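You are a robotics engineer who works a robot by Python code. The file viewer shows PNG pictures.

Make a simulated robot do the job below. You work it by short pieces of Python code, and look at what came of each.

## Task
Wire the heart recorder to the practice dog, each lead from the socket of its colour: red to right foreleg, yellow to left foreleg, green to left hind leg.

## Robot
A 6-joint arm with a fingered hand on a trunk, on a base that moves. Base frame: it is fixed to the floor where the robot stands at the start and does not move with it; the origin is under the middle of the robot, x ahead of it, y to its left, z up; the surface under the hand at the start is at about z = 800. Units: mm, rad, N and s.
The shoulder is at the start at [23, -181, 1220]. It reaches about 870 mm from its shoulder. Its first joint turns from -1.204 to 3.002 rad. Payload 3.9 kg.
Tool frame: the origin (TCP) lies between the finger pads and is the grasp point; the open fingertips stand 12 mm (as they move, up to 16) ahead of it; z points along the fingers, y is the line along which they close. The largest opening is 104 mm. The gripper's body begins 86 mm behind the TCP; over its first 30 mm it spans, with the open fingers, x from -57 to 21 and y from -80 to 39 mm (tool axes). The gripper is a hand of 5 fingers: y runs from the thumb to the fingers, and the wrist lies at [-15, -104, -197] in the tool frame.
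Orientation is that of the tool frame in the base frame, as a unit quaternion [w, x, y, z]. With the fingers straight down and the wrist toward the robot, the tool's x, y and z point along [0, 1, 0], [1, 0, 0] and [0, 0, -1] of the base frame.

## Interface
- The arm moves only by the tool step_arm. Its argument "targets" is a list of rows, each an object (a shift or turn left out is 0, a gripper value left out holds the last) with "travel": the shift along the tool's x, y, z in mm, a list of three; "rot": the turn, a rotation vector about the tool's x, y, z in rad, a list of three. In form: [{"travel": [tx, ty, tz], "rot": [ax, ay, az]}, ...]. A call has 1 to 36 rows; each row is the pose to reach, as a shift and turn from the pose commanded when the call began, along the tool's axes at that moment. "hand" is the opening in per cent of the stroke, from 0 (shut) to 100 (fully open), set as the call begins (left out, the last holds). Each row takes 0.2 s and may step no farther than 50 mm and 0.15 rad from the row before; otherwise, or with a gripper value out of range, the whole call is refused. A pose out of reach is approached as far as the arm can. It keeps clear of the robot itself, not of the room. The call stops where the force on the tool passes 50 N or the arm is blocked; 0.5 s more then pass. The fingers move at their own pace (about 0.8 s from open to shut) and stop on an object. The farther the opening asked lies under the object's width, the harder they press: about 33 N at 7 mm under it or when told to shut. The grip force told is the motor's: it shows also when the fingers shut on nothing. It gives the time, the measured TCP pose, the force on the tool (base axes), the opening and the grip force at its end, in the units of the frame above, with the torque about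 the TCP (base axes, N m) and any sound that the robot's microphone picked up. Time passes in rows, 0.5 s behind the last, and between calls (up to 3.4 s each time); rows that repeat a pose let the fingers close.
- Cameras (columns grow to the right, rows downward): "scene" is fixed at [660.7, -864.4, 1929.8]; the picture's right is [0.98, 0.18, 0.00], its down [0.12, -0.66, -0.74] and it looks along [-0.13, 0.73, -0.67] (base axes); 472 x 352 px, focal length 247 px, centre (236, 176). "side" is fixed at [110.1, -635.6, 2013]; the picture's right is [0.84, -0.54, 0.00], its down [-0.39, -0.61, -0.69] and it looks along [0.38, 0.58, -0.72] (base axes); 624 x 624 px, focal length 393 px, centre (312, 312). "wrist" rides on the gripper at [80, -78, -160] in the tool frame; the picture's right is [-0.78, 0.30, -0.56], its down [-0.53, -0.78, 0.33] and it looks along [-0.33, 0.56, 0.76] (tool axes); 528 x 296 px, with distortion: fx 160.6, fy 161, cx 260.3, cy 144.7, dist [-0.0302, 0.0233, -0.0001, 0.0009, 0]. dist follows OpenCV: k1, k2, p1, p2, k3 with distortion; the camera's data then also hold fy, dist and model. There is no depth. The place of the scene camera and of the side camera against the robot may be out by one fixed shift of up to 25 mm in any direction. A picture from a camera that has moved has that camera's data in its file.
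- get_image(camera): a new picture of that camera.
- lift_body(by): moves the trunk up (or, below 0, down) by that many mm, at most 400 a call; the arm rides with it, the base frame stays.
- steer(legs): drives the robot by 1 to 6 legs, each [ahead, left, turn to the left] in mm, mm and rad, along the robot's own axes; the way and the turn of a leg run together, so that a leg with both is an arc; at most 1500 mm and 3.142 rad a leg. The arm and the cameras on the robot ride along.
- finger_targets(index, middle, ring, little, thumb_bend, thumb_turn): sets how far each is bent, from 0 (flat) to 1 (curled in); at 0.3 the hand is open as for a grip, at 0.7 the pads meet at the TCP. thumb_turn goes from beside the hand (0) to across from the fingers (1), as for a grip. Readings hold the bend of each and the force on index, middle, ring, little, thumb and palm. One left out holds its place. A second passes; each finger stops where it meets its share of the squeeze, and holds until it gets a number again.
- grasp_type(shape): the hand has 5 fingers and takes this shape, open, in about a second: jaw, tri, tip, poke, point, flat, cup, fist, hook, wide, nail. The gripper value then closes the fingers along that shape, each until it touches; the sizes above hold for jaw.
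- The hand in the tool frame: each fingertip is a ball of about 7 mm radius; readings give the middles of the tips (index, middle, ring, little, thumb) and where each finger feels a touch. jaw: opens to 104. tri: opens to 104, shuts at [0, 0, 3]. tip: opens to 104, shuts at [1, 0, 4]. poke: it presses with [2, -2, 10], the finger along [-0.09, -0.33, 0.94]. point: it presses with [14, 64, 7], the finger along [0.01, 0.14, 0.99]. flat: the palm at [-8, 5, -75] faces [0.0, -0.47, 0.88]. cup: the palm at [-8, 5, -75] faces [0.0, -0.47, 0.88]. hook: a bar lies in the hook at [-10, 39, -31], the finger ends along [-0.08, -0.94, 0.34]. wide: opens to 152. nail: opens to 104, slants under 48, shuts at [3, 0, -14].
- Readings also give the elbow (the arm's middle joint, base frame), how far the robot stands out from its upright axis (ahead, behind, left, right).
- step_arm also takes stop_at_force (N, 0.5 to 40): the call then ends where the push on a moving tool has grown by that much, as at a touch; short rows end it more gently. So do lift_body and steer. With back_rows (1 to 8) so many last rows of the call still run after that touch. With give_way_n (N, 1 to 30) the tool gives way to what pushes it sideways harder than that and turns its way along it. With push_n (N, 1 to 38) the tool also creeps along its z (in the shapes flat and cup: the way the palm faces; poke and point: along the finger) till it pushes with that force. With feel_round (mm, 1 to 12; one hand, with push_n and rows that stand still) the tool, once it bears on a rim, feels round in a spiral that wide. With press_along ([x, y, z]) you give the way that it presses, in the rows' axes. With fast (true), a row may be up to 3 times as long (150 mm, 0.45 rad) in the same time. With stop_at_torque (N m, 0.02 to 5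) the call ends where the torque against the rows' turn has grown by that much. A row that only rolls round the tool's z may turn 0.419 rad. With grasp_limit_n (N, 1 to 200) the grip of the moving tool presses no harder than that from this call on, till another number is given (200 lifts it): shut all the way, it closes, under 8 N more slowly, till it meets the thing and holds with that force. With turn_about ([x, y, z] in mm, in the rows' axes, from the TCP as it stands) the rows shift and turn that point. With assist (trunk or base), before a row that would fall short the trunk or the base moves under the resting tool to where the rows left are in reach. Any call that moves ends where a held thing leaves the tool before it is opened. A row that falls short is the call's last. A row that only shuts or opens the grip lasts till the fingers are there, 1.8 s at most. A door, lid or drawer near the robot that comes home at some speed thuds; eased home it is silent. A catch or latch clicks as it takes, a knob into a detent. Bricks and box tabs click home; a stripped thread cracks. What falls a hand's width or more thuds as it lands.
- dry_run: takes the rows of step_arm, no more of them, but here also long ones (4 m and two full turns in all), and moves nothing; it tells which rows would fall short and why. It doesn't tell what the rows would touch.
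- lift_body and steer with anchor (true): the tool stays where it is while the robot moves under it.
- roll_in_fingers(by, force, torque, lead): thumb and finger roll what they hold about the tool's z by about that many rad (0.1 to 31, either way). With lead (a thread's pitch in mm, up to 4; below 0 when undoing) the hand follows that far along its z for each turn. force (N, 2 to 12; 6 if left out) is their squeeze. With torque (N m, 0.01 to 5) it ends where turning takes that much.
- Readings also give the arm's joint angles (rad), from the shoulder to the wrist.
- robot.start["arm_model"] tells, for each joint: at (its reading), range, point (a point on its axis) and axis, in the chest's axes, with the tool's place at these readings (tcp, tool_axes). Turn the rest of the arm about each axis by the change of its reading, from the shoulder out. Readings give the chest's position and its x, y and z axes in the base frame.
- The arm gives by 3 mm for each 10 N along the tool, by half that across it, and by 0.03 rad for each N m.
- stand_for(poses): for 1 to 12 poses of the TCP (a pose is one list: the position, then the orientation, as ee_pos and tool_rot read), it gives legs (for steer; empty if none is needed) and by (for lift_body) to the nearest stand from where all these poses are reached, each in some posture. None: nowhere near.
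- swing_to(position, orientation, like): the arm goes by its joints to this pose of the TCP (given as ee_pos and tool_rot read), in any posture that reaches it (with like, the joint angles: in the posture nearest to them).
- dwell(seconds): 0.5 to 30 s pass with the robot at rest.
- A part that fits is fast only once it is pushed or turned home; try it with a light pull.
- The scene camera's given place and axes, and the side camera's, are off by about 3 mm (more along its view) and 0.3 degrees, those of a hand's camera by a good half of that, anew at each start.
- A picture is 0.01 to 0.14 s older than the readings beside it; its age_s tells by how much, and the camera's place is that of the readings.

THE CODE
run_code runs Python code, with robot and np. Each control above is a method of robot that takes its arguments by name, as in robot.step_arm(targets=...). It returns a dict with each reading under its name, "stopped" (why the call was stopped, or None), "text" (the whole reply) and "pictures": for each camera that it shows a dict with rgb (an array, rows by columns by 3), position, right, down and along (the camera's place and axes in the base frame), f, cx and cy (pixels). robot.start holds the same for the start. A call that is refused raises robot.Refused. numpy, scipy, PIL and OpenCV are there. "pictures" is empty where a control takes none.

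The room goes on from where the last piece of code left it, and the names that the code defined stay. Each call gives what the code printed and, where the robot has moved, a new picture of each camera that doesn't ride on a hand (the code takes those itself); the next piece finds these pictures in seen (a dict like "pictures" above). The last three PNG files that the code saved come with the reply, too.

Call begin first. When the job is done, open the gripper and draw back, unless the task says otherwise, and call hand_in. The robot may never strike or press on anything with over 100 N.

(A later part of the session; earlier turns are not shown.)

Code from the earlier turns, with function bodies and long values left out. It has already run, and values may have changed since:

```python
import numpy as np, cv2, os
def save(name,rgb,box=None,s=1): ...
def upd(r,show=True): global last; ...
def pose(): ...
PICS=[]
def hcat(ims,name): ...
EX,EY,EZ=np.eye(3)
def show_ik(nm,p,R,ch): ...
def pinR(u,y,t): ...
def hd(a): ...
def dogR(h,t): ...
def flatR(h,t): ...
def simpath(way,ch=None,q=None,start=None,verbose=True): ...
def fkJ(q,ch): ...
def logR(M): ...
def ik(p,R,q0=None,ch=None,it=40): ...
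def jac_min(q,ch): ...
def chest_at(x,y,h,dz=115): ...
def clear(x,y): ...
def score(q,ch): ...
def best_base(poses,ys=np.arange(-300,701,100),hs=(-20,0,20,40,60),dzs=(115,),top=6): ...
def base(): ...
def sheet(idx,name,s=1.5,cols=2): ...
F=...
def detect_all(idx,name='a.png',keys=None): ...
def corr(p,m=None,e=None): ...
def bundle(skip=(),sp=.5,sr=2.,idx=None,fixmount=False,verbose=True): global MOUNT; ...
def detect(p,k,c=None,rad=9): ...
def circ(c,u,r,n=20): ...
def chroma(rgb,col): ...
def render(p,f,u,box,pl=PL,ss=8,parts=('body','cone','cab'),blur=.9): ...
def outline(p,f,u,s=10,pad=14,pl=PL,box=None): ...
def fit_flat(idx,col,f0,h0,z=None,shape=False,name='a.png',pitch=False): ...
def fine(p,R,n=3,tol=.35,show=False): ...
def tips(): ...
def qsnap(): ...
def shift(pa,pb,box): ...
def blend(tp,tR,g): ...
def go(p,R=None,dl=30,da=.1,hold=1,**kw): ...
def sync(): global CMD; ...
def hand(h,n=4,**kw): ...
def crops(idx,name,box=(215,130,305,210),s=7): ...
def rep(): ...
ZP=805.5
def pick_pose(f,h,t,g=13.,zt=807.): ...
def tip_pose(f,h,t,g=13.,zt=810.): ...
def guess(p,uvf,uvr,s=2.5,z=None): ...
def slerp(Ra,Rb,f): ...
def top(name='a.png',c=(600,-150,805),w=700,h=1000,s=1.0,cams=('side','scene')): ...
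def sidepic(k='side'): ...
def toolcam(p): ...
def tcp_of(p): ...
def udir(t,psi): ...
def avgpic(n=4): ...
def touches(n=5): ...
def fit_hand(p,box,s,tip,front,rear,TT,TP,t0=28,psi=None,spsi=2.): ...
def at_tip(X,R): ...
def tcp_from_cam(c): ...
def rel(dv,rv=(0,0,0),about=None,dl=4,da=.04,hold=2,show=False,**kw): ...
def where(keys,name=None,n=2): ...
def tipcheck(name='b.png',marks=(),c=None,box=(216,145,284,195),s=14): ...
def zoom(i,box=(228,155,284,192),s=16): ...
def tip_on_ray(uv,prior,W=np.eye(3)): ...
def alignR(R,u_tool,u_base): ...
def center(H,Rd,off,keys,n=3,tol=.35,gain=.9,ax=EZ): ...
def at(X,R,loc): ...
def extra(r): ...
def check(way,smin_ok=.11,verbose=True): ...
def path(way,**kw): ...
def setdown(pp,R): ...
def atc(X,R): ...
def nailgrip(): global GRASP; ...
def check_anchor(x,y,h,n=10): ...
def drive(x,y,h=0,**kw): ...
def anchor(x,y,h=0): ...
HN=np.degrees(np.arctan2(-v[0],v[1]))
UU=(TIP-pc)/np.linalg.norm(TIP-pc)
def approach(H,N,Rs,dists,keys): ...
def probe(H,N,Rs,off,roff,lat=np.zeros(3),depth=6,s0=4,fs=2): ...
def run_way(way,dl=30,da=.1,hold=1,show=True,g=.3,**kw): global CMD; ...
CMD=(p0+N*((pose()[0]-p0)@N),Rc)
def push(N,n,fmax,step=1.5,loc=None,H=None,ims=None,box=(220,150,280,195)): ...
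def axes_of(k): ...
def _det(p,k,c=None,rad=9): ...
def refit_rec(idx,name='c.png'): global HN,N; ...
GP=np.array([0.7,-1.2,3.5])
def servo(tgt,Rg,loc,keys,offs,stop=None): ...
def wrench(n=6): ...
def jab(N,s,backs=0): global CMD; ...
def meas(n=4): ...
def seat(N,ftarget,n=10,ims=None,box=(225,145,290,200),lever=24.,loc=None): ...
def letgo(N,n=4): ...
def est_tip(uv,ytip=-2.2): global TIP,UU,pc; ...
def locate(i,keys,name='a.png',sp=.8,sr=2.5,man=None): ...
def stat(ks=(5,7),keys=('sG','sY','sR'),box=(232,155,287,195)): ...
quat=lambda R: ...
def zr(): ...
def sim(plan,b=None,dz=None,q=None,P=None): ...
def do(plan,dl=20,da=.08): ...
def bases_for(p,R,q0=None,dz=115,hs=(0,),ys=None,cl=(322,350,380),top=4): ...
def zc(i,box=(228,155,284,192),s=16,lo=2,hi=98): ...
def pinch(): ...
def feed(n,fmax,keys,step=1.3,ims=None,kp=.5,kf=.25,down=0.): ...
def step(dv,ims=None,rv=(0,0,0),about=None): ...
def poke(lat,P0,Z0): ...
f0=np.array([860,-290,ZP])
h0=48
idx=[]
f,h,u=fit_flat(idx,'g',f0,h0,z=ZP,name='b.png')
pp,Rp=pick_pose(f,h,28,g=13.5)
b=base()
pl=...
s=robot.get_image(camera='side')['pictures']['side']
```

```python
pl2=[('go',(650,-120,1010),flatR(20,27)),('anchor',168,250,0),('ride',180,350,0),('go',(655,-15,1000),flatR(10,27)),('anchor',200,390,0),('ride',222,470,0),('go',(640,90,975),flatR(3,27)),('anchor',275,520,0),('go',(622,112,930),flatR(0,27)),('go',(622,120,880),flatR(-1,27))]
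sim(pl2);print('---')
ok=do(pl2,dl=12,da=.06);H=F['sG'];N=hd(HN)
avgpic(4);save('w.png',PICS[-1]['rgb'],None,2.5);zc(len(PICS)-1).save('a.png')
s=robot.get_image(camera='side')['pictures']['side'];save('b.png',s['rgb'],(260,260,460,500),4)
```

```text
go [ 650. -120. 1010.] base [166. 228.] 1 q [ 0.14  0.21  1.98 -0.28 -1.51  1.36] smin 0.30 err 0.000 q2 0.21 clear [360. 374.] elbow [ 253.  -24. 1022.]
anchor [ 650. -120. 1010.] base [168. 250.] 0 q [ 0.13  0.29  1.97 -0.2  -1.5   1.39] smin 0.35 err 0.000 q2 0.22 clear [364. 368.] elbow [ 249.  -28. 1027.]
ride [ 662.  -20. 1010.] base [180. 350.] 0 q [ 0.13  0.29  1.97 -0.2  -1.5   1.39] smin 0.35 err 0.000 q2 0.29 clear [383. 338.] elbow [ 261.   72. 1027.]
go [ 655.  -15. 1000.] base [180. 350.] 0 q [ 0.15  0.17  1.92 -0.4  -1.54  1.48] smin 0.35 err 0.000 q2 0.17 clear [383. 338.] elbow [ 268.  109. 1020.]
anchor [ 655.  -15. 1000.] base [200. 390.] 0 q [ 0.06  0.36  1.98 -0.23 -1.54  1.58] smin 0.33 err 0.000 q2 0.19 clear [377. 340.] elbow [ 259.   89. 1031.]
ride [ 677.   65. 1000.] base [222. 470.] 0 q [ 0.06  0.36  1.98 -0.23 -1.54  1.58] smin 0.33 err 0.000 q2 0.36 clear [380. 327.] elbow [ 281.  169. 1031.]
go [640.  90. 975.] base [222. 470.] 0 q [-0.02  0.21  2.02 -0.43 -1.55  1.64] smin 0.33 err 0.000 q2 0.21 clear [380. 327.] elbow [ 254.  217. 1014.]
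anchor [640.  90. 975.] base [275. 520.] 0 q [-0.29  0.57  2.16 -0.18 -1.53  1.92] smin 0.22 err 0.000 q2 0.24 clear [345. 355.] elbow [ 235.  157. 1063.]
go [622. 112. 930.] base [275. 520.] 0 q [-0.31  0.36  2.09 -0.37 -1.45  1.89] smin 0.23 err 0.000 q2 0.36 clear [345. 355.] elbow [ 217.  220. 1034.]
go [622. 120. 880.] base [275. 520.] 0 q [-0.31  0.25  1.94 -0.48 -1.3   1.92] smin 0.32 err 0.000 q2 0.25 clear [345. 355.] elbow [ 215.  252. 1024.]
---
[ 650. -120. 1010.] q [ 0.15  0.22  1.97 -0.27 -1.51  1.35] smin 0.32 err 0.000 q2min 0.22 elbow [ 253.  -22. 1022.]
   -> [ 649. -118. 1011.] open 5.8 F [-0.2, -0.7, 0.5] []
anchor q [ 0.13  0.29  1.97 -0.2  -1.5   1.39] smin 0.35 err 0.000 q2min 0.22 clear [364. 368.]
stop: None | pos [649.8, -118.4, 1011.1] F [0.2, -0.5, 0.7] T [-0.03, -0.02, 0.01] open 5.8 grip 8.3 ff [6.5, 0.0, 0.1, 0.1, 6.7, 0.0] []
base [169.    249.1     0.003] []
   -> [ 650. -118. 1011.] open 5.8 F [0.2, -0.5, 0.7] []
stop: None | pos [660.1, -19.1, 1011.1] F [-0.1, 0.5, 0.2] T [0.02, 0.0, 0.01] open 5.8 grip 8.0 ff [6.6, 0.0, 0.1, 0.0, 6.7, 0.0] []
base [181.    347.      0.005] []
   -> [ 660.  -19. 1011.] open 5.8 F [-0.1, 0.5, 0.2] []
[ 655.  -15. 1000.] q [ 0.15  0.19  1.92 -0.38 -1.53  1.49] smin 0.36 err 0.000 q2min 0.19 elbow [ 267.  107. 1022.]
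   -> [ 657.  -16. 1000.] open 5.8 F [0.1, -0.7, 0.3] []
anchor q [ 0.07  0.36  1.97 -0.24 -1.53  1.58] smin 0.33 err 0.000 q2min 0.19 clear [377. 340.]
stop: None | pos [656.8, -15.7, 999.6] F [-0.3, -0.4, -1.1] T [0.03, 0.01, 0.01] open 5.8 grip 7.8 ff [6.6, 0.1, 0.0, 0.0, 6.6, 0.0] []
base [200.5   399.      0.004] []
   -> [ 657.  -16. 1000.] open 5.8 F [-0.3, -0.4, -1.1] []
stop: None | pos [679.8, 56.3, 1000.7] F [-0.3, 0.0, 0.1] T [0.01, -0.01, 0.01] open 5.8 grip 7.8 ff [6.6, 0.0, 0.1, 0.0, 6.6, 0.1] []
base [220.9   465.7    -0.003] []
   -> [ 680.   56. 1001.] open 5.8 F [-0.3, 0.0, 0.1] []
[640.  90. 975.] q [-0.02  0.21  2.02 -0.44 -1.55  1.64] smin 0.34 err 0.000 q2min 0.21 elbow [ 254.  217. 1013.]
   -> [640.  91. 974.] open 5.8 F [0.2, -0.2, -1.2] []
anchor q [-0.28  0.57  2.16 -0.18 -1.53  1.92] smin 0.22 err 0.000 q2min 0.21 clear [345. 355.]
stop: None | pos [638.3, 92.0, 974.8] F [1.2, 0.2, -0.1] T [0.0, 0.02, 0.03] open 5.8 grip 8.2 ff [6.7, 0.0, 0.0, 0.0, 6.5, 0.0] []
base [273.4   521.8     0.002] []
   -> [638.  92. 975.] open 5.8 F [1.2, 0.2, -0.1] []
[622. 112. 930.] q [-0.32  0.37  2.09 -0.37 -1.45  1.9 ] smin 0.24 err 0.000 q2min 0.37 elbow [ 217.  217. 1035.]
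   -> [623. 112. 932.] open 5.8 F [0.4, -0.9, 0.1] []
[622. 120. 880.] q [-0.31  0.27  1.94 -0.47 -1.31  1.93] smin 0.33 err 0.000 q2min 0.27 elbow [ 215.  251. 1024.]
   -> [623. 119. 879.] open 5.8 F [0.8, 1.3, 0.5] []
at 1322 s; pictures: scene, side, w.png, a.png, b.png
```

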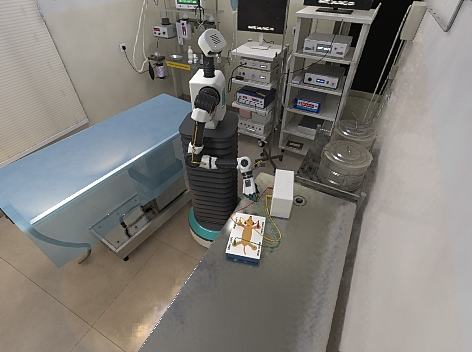

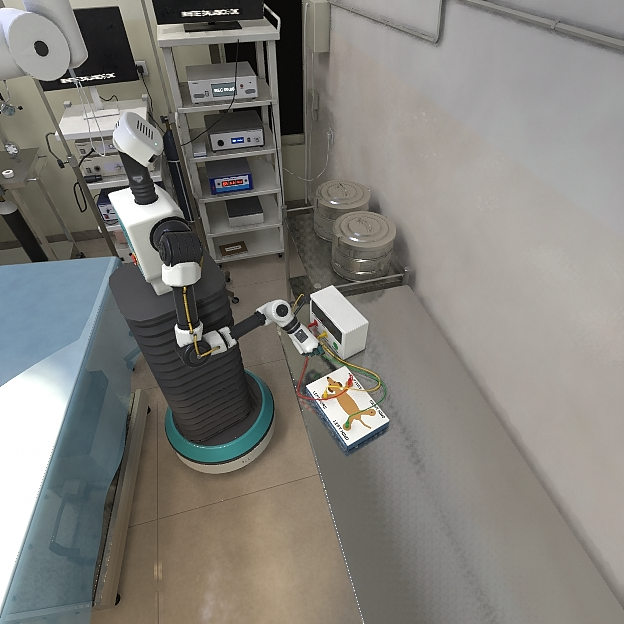

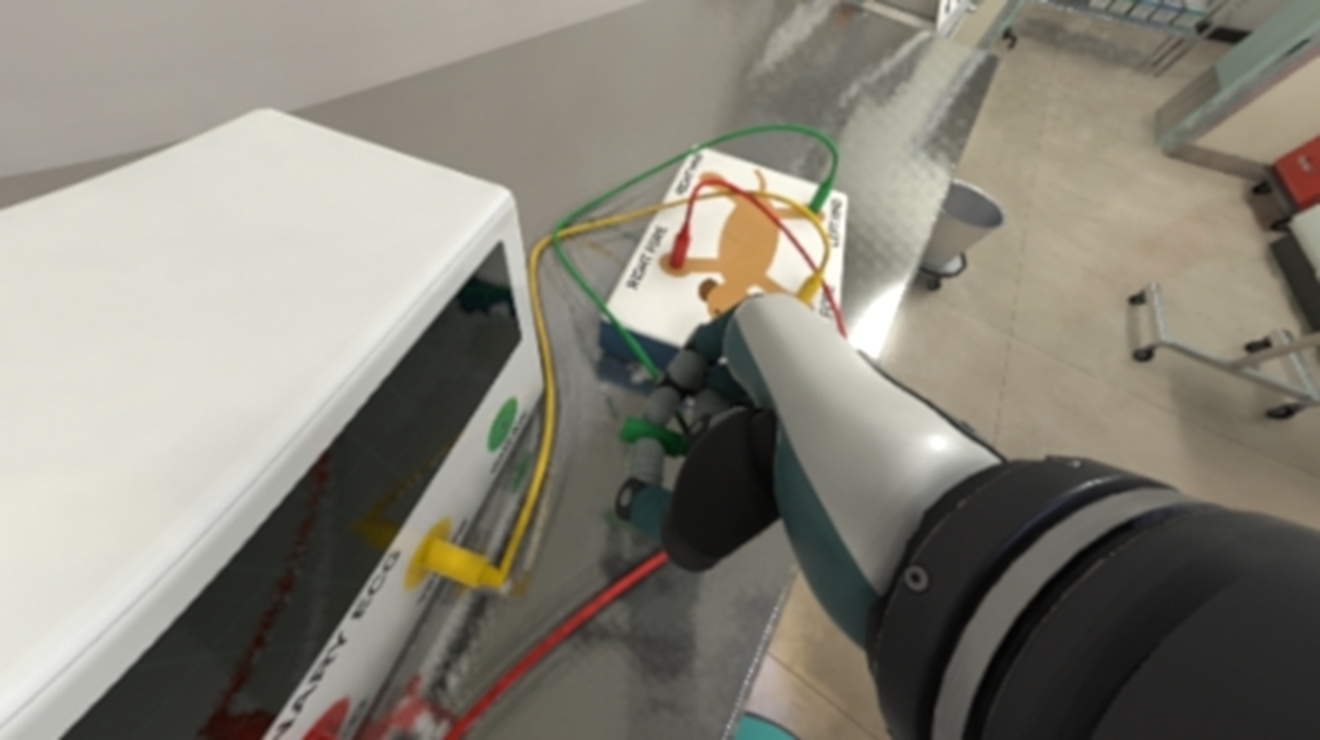

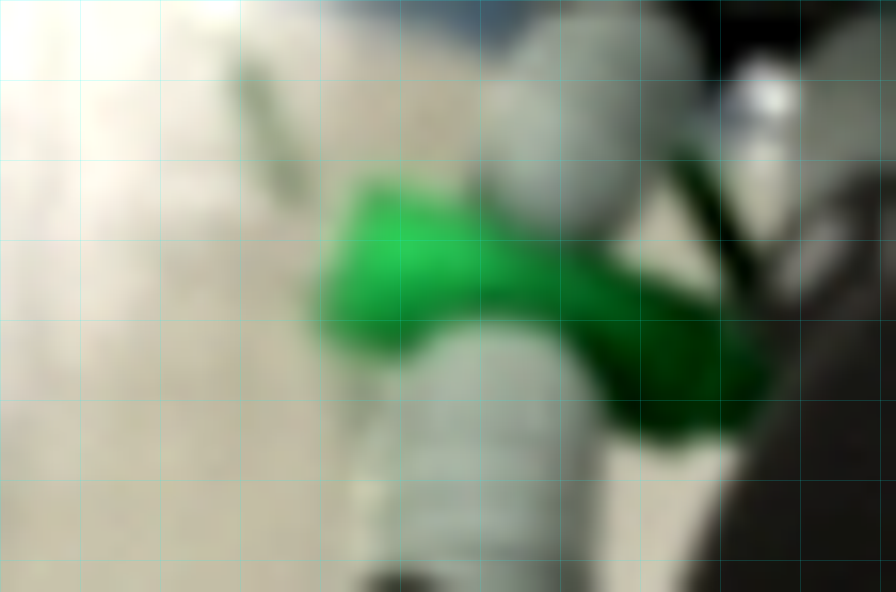

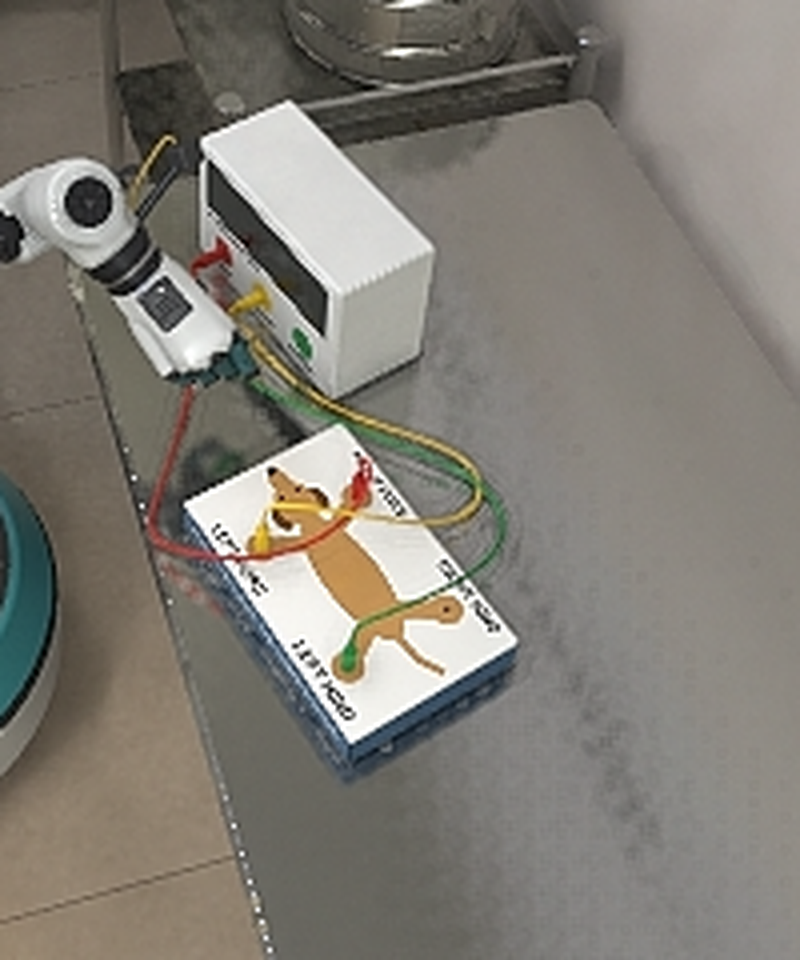

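```python
est_tip((228+158/16,155+202/16),ytip=-2.0)
Rs=alignR(flatR(HN,26),UU,N)
path([(at_tip(H-N*36+EZ*22,Rs),Rs)],dl=6,da=.03,show=False,hold=2)
a,B,c=where(['sG'],n=3);i1=len(PICS)-1
path([(at_tip(H-N*22+EZ*10,Rs),Rs)],dl=4,da=.03,show=False,hold=2)
off,roff,c=approach(H,N,Rs,[17,13,9],['sG'])
avgpic(6);zc(len(PICS)-1).save('a.png');tipcheck('b.png',[H],c);print(meas(2));rep();save('w.png',PICS[-1]['rgb'],None,2.5)
```

```text
pinch [  3.1  -1.7 -12.9] tip [25.72 -2.    1.94] len 27.1 t 33.3 psi -0.6 [[2.9, 3.9, -11.9], [2.7, -7.0, -11.6]] [[4.1, 9.1, -14.2], [3.0, -12.9, -15.1]]
[642. 121. 851.] q [-0.3   0.23  1.79 -0.57 -1.11  2.08] smin 0.39 err 0.000 q2min 0.23 elbow [ 218.  263. 1020.]
pose corr [-0.2 -0.5 -0.   1.  -0.5  0.3] res {'sG': [-0.1, -0.2]}
[656. 121. 839.] q [-0.25  0.21  1.71 -0.59 -1.07  2.09] smin 0.38 err 0.000 q2min 0.21 elbow [ 233.  268. 1017.]
pose corr [-0.5  0.4 -0.2 -0.8 -1.  -0.1] res {'sG': [-0.2, 0.2]}
  s 17 tip-hole [-17.07  -0.21  -0.04] off [-0.07 -0.5  -0.04] rot [0.005 0.003 0.001]
pose corr [ 0.1 -0.2  0.   0.4  0.1  0.1] res {'sG': [0.0, -0.1]}
  s 13 tip-hole [-13.05   0.1   -1.14] off [-0.13 -0.62 -1.18] rot [-0.003 -0.     0.   ]
pose corr [-0.   0.9 -0.1 -1.5 -0.1 -0.2] res {'sG': [-0.0, 0.3]}
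  s 9 tip-hole [-8.2   0.13 -0.98] off [ 0.7  -0.58 -1.59] rot [-0.002  0.    -0.   ]
(array([-0.36 , -0.085, -0.495]), array([  4.722, -22.149,  -2.712]), [])
   z 828.8 Fz [-0.48, 0.11, -0.43] ff [6.7, 0.0, 0.0, 0.0, 6.5, 0.0] tips [[4.1, 9.1, -14.2], [3.0, -12.9, -15.1]] tipz [843. 843.] touch [([3.0, 4.4, -11.0], 839.7), ([3.2, -7.2, -12.5], 841.0)]
at 1330 s; pictures: scene, side, a.png, b.png, w.png
```

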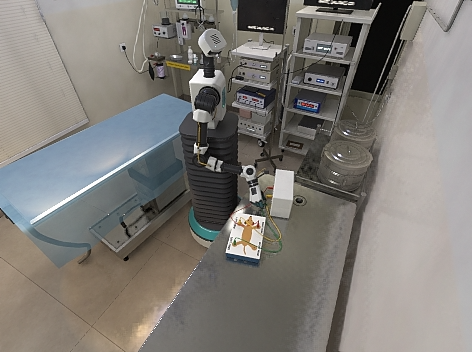

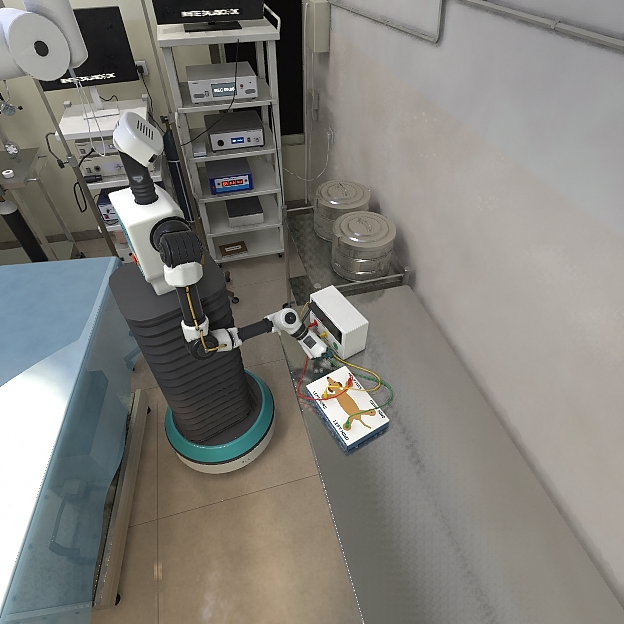

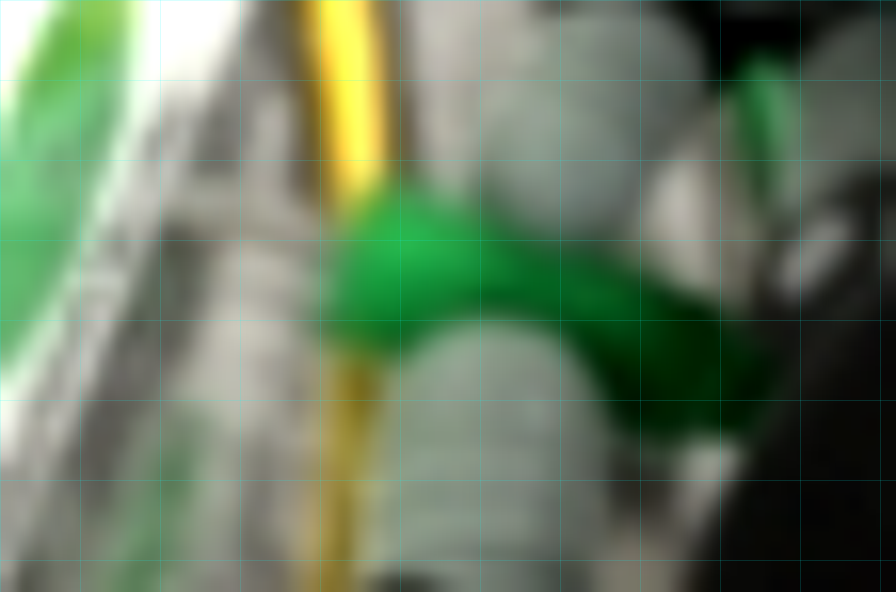

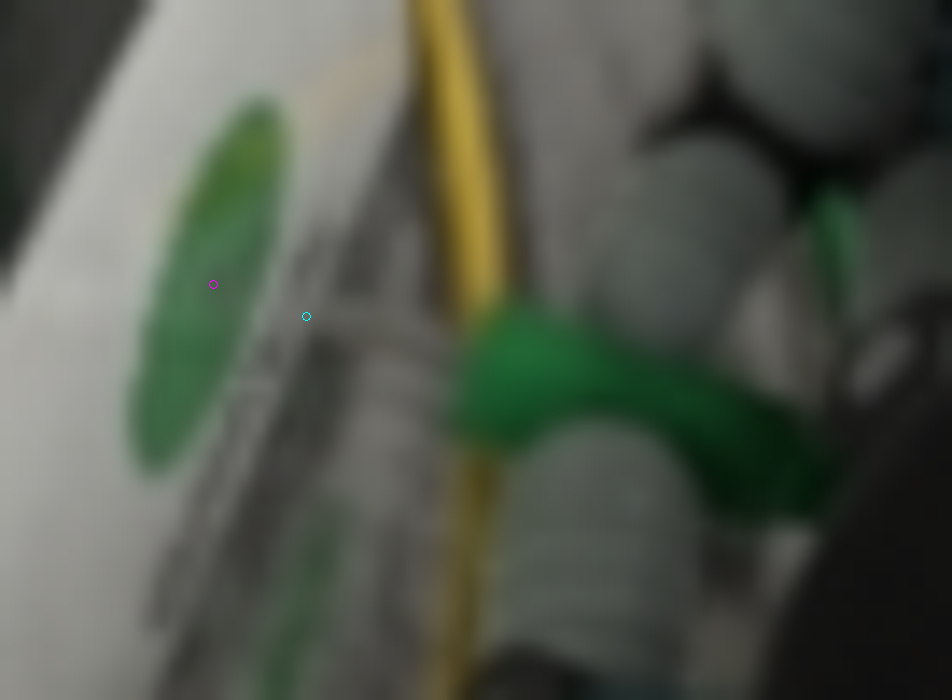

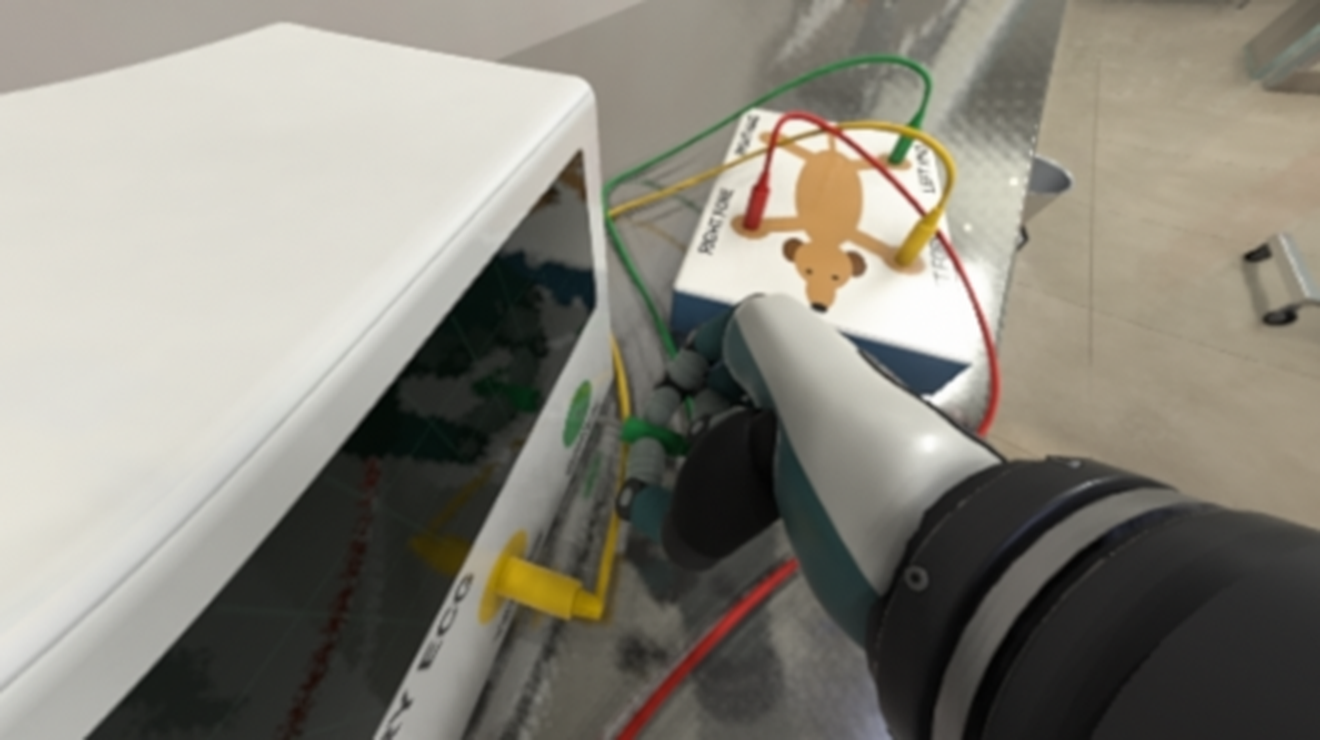

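```python
dep=probe(H,N,Rs,off,roff,np.array([0,0,.3]));zc(len(PICS)-1).save('a.png');print(meas(3))
```

```text
probe stopped in row 14: depth 1.1 tip-hole [1.1 0.9 0.5] F [-0.95, 0.08, -0.21] [7.3, 7.5] []
(array([-0.467,  0.307,  0.09 ]), array([33.746,  4.612, -0.981]), [])
at 1337 s; pictures: scene, side, a.png
```

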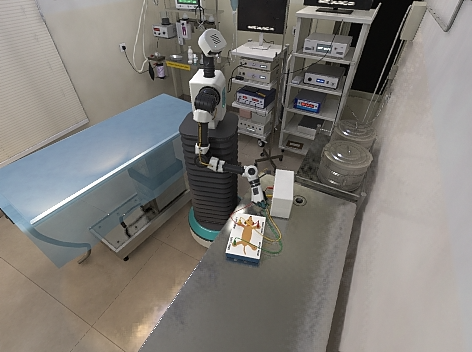

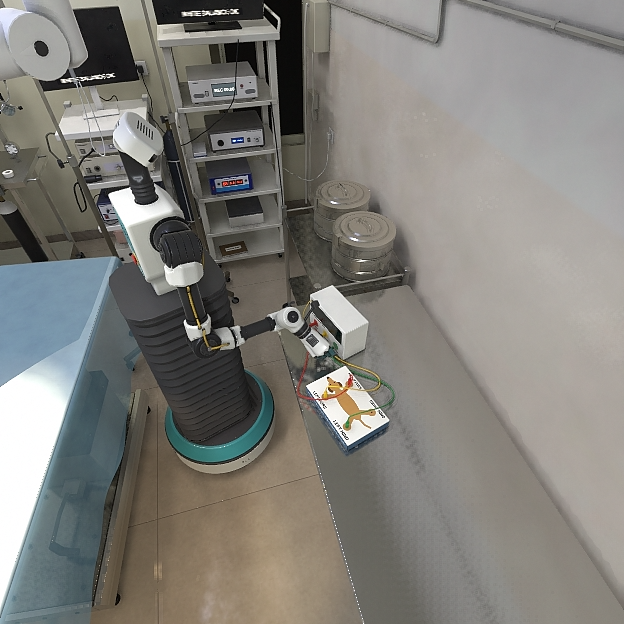

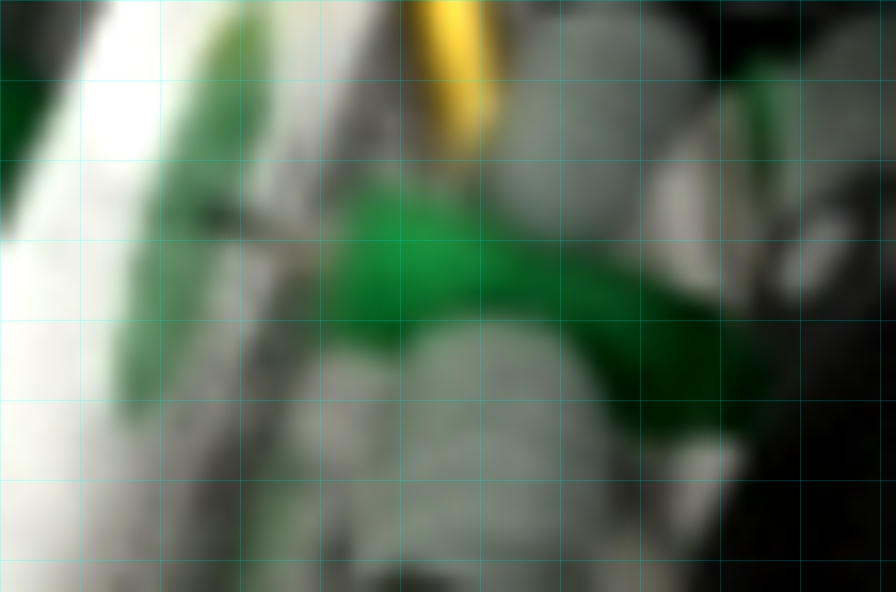

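```python
ims=[];Fm,M,ex=meas(2)
for k in range(8):
    fa=-Fm@N;fl=Fm+N*fa
    Fm=step(np.clip(fl*.35,-.8,.8)+N*(1.2 if np.linalg.norm(fl)<1.6 else .3),ims)
    if -Fm@N>5.2:break
hcat(ims[-4:],'b.png');c=stat((6,9),keys=('sG',),box=(230,155,285,195))
```

```text
step [1.2 0.2 0. ] F [-2.6 -0.5 -0.7] M [-16.  -2. -11.] pinch-hole [-21.7   1.   -0.9] pc [  4.5  -2.2 -10.6] [16.4, 15.5] [] []
step [ 1.2 -0.2 -0.2] F [-5.3  0.8 -1. ] M [-13. -13.  -4.] pinch-hole [-21.4   0.9  -0.5] pc [  4.5  -2.2 -10.8] [16.5, 16.3] [] []
pose corr [-0.6  1.  -0.2 -1.5 -1.1 -0. ] res {'sG': [-0.2, 0.3]}
pinch-hole [-21.5    1.35  -1.37] tip-hole [ 2.75  0.94 -0.08] F [-3.82  1.3  -0.38] M [10. 21.  0.] []
at 1349 s; pictures: scene, side, b.png, a.png
```

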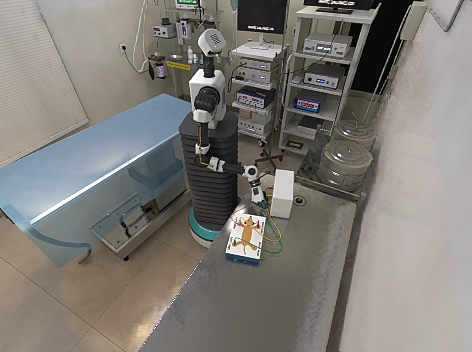

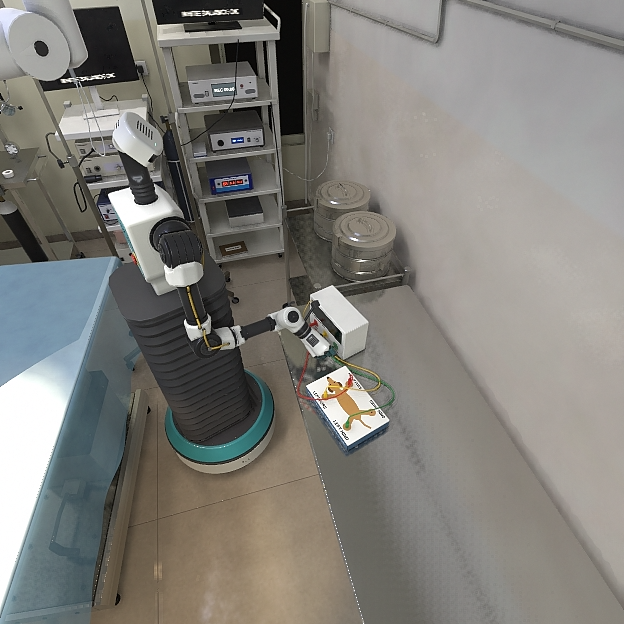

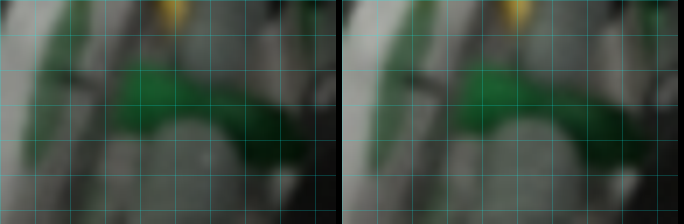

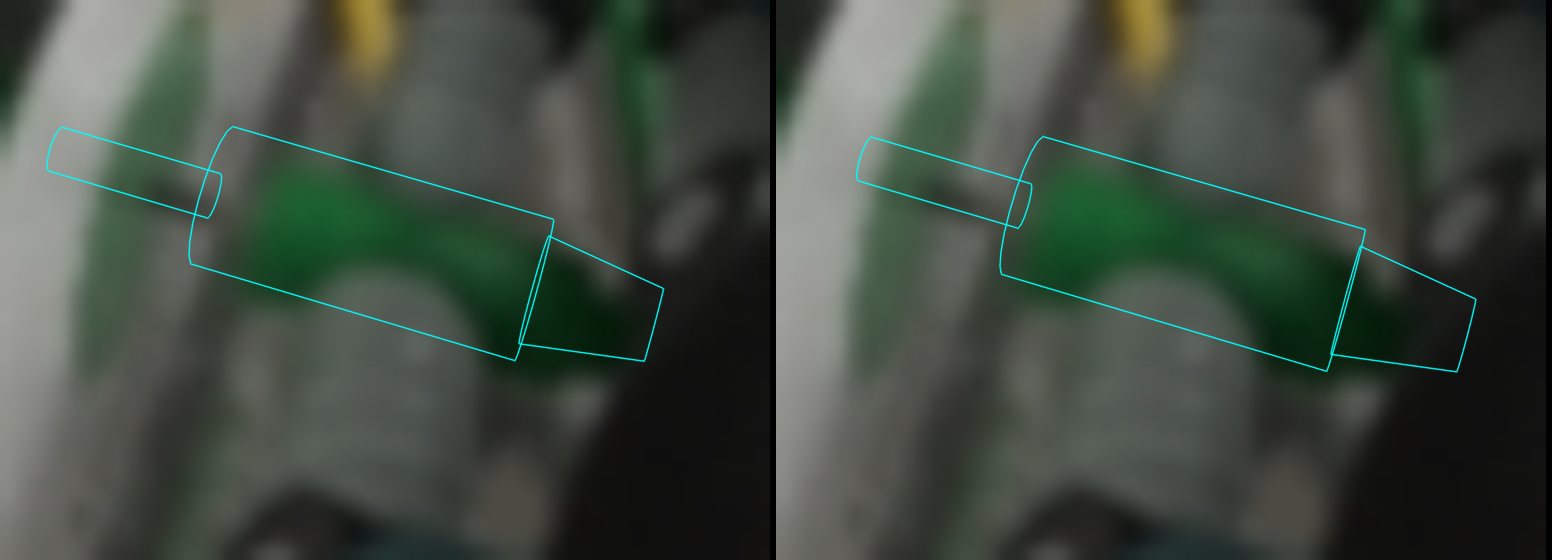

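```python
ims=[]
for dv in ([.3,.6,.5],[.3,0,.8],[.4,0,.6]):
    Fm=step(np.array(dv),ims)
hcat(ims,'b.png')
```

```text
step [0.3 0.6 0.5] F [-3.8  1.  -0.8] M [-17.  27.   7.] pinch-hole [-21.1   0.8  -0.4] pc [  4.7  -1.9 -11.5] [15.8, 16.4] [] []
step [0.3 0.  0.8] F [-3.7 -0.1 -1. ] M [21. 11. -2.] pinch-hole [-21.5   0.8  -0.1] pc [  3.9  -2.  -11.3] [16.0, 16.3] [] []
step [0.4 0.  0.6] F [-3.8 -1.1 -1.1] M [-11.   8.   3.] pinch-hole [-21.7   1.4   0.5] pc [  4.   -2.  -11.2] [17.2, 16.1] [] []
at 1361 s; pictures: scene, side, b.png
```

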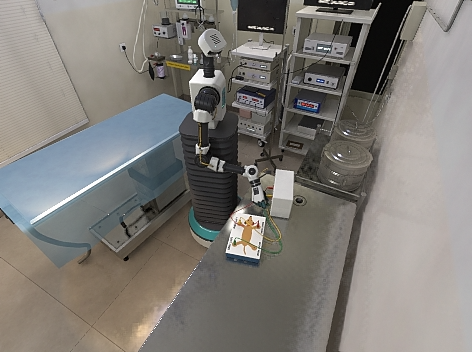

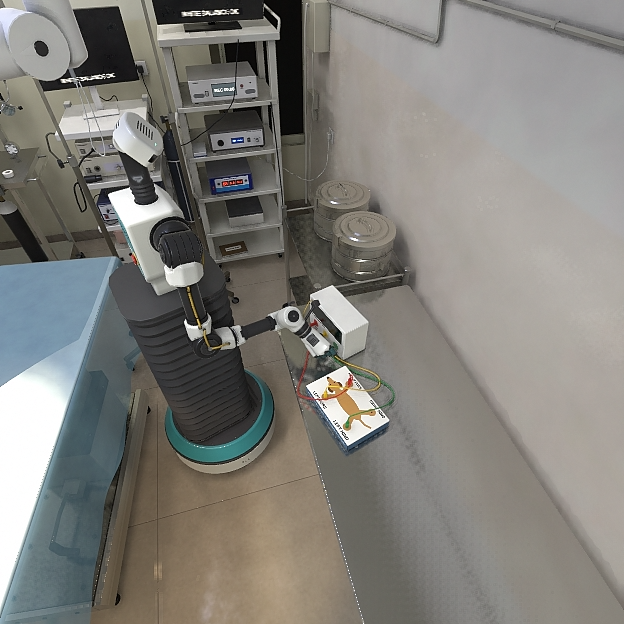

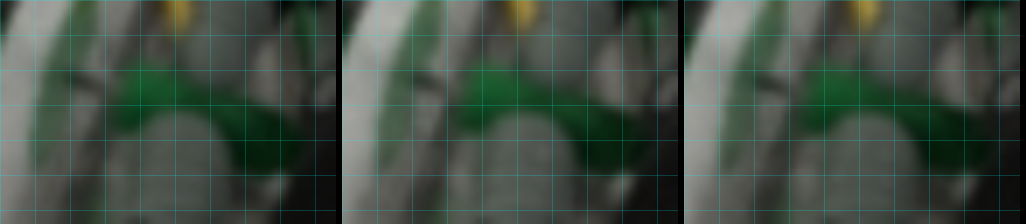

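```python
ims=[]
for k in range(6):
    fa=-Fm@N;fl=Fm+N*fa-np.array([0,0,-.3])
    Fm=step(np.clip(fl*.3,-.6,.6)+N*1.0,ims)
    if -Fm@N>6.0:break
hcat(ims[-4:],'b.png');c=stat((6,8),keys=('sG',),box=(230,155,285,195))
```

```text
step [ 1.  -0.4 -0.2] F [-3.2 -1.  -0.3] M [-6.  4.  8.] pinch-hole [-19.8   0.6   0.6] pc [  3.2  -2.1 -11.2] [17.0, 16.1] [] []
step [ 1.  -0.3  0. ] F [-3.6 -0.1  0.1] M [ 2. 16. -8.] pinch-hole [-19.7   0.2   0.5] pc [  2.7  -1.8 -11.3] [17.1, 17.4] [] []
step [ 1.  -0.1  0.1] F [-4.4  1.3  0.1] M [ 6. 16. -2.] pinch-hole [-19.1  -0.6   0.4] pc [  2.7  -1.8 -11.1] [16.7, 18.1] [] []
step [1.  0.3 0.1] F [-5.8  1.7  0.8] M [-12.  23. -21.] pinch-hole [-19.2   0.3   1.3] pc [  2.8  -1.8 -11.2] [16.8, 18.3] [] []
step [1.  0.5 0.3] F [-7.2 -0.8  0.4] M [-7. 31.  0.] pinch-hole [-18.7   1.4   1.6] pc [  2.8  -1.8 -11.3] [17.6, 17.0] [] []
no features
pinch-hole [-18.1    1.51   0.77] tip-hole [7.88 0.4  2.74] F [-7.14 -0.96  0.44] M [11. 30. 11.] []
at 1382 s; pictures: scene, side, b.png, a.png
```

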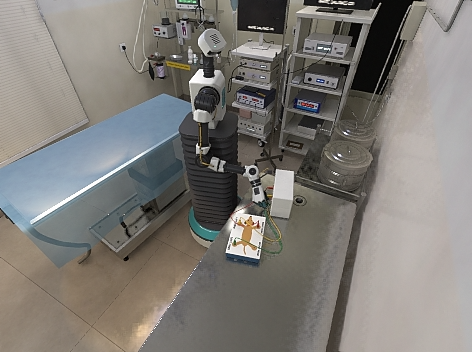

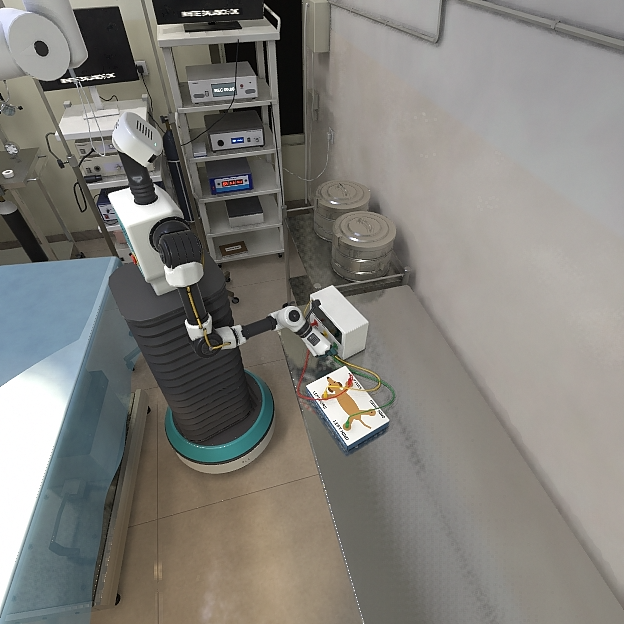

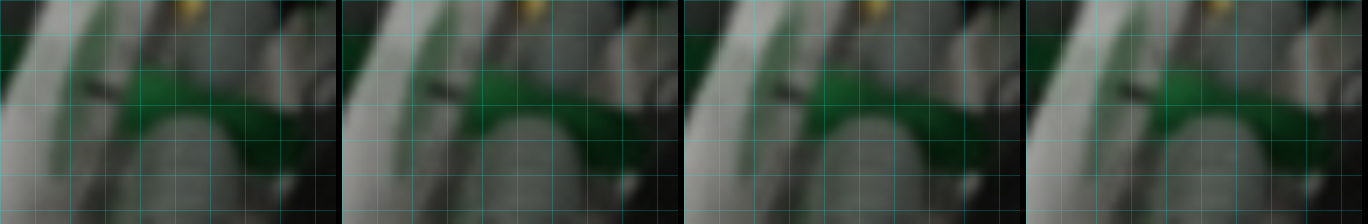

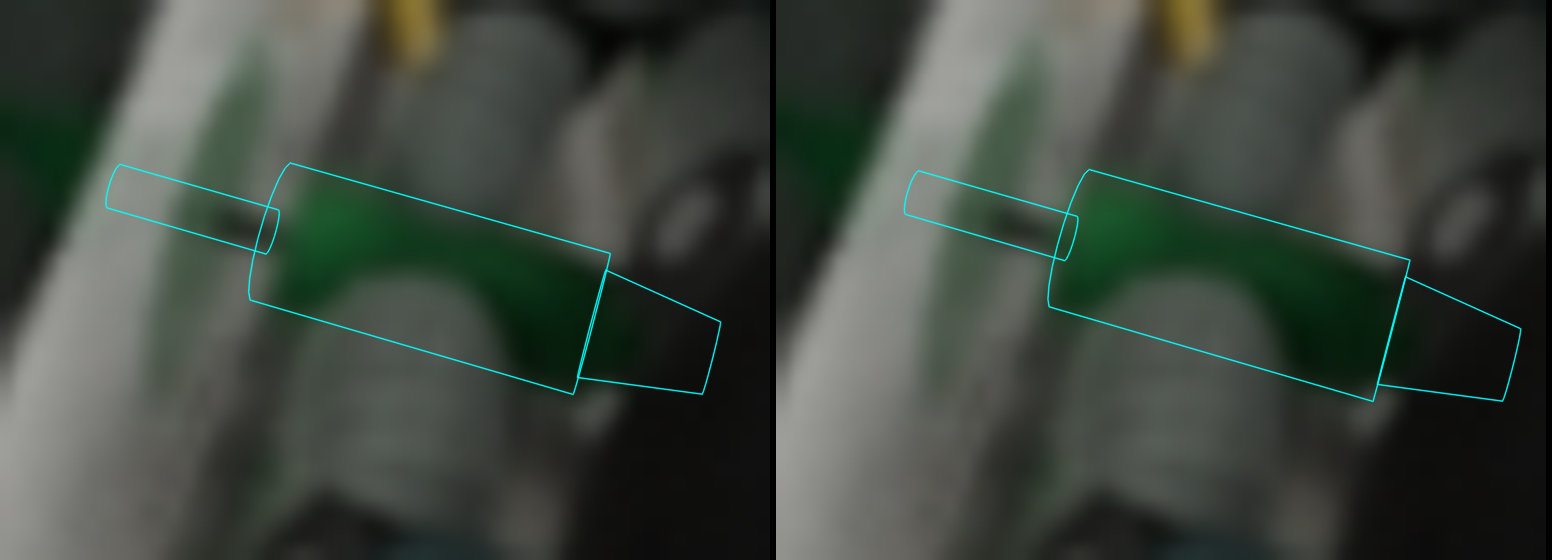

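```python
Fm=step(np.array([-1.8,-.2,0]))
hand(24,6,grasp_limit_n=6);sync();print(meas(2))
avgpic(3);ims=[zoom(len(PICS)-1,(225,150,290,200),9)]
p,R=CMD
path([(p+np.array([-8,0,18]),R),(p+np.array([-30,0,48]),R)],dl=6,show=False,hold=2)
r=upd(robot.grasp_type(shape='tip'));hand(30,6,grasp_limit_n=6);sync()
Rg=flatR(HN,40);tgt=H-N*(6+17)+np.array([0,.5,0])
path([(at(tgt+np.array([-18,0,30]),Rg,GP),Rg)],dl=8,da=.06,show=False,hold=2)
avgpic(4);i2=len(PICS)-1
save('w.png',PICS[-1]['rgb'],None,2.5)
c=locate(i2,['sG'],'b.png');ims.append(outline(c,H-N*6,N,9,pad=16));hcat(ims,'a.png')
```

```text
step [-1.8 -0.2  0. ] F [-4.7 -0.9  0.2] M [ -8.  29. -11.] pinch-hole [-17.9   1.3   1.7] pc [  3.   -1.9 -11.3] [17.3, 17.0] [] []
stop: None | pos [687.0, 121.2, 832.7] F [-0.1, 0.5, 0.7] T [0.0, 0.0, 0.02] open 25.2 grip 0.0 ff [0.0, 0.6, 0.0, 0.0, 0.0, 0.1] []
(array([-0.535,  0.02 ,  0.67 ]), array([-30.078,  15.776,   4.467]), [])
[679. 121. 851.] q [-0.18  0.2   1.68 -0.58 -1.1   2.05] smin 0.38 err 0.000 q2min 0.20 elbow [ 256.  272. 1014.]
[657. 121. 881.] q [-0.25  0.24  1.84 -0.53 -1.18  2.02] smin 0.40 err 0.000 q2min 0.22 elbow [ 233.  261. 1019.]
stop: None | pos [657.0, 120.7, 880.6] F [0.2, -0.2, -1.0] T [0.03, 0.0, -0.01] open 90.7 grip 0.1 ff [0.0, 0.0, 0.0, 0.1, 0.0, 0.1] []
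stop: None | pos [657.0, 120.7, 880.5] F [-0.1, -0.4, -0.8] T [-0.01, -0.02, 0.01] open 31.0 grip 0.1 ff [0.1, 0.0, 0.0, 0.0, 0.0, 0.1] []
[656. 121. 874.] q [-0.31  0.25  1.8  -0.61 -1.03  2.17] smin 0.36 err 0.000 q2min 0.24 elbow [ 214.  258. 1024.]
pose corr [-0.3  0.8 -0.2 -1.7 -0.7 -0.2] res {'sG': [-0.1, 0.3]}
at 1397 s; pictures: scene, side, w.png, b.png, a.png
```

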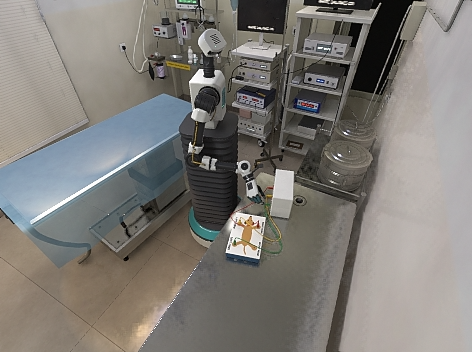

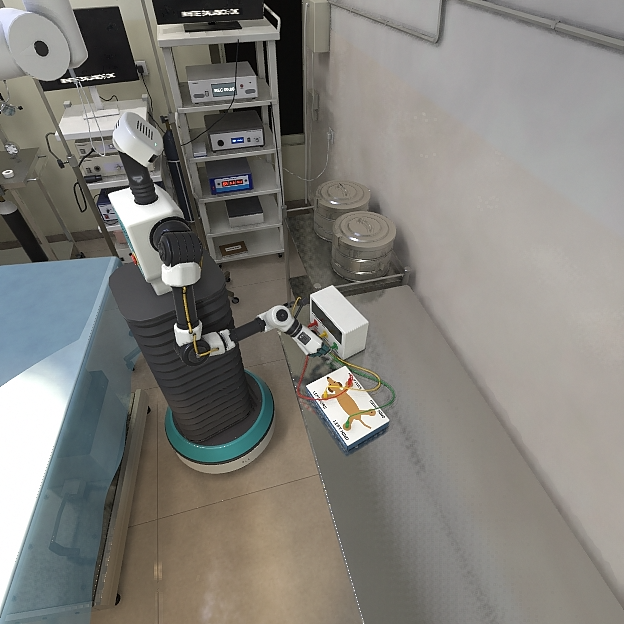

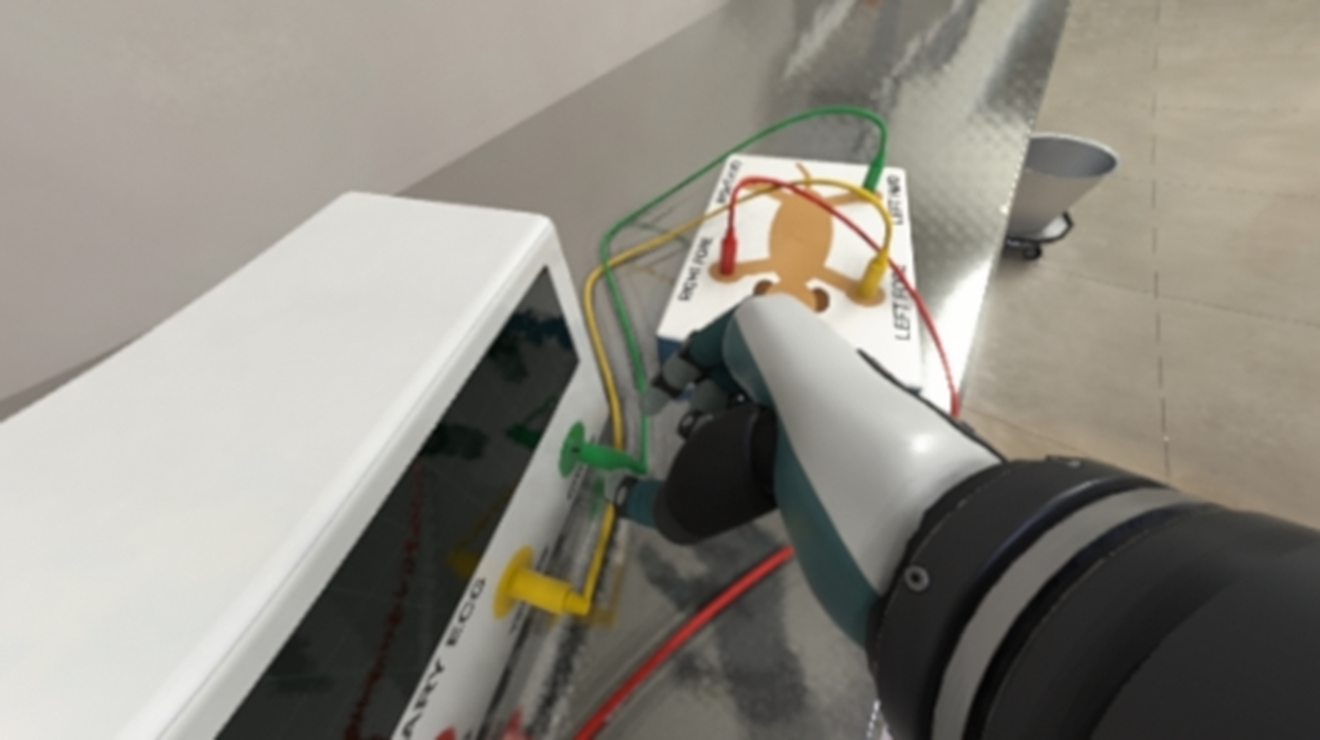

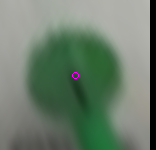

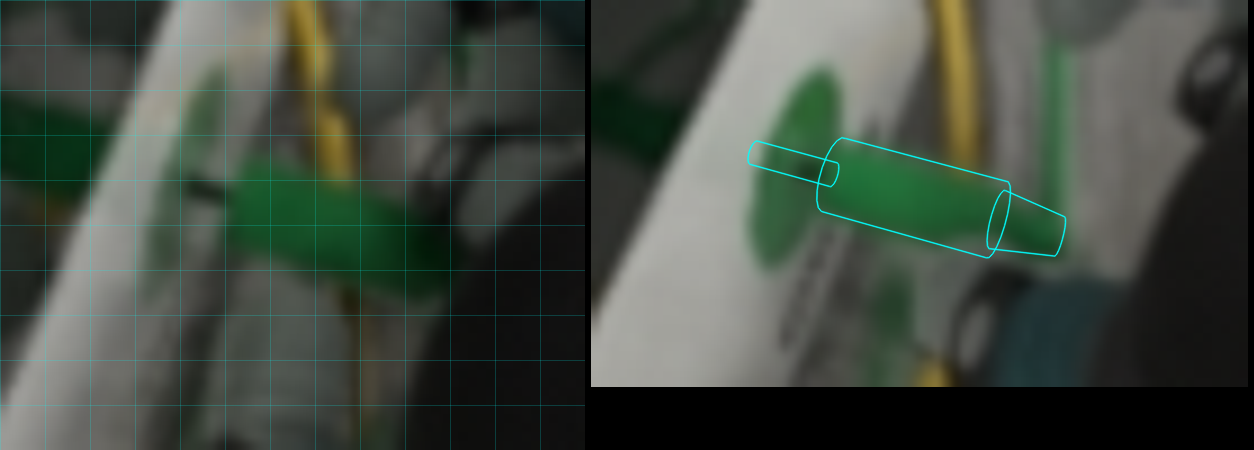

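```python
tgt=H-N*(6+16.5)+np.array([0,.7,0])
c=servo(tgt,Rg,GP,['sG'],[(-8,0,18),(-3,0,8),(0,0,0.3),(0,0,0.3)],stop=3)
ims=[outline(c,H-N*6,N,10,box=(225,150,285,205))];print(meas(2))
hand(0,10,grasp_limit_n=5);print(meas(3));rep()
avgpic(2);ims.append(zoom(len(PICS)-1,(225,150,285,205),10));hcat(ims,'a.png')
```

```text
pose corr [-0.4 -0.2 -0.   0.5 -0.9  0.2] res {'sG': [-0.2, -0.1]}
  err [-0.16  0.84 -0.76]
pose corr [-0.   0.4 -0.1 -0.8 -0.  -0.1] res {'sG': [-0.0, 0.2]}
  err [ 0.06 -0.32  0.36]
pose corr [-0.3  0.  -0.  -0.1 -0.5  0.1] res {'sG': [-0.1, 0.0]}
  err [ 0.4  -0.86 -0.75]
pose corr [ 0.2  0.1  0.  -0.2  0.4 -0.1] res {'sG': [0.1, 0.1]}
  err [ 0.41 -0.4   0.6 ]
(array([-0.08 ,  0.085, -0.045]), array([-20.305,   3.467,  -7.354]), [])
stop: None | pos [675.2, 121.9, 845.6] F [0.1, 1.5, 0.7] T [0.0, 0.06, -0.02] open 9.3 grip 4.5 ff [4.1, 0.1, 0.0, 0.0, 5.6, 0.1] []
(array([-0.24,  1.49,  0.35]), array([-22.009,  25.578, -34.933]), [])
   z 845.6 Fz [-0.19, 1.35, 0.27] ff [4.0, 0.0, 0.0, 0.0, 5.5, 0.0] tips [[1.0, 11.0, 3.9], [0.0, -12.5, 2.8]] tipz [843.2 843.4] touch [([0.0, 6.5, 4.5], 842.1), ([0.2, -6.6, 4.2], 842.5)]
at 1407 s; pictures: scene, side, a.png
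```

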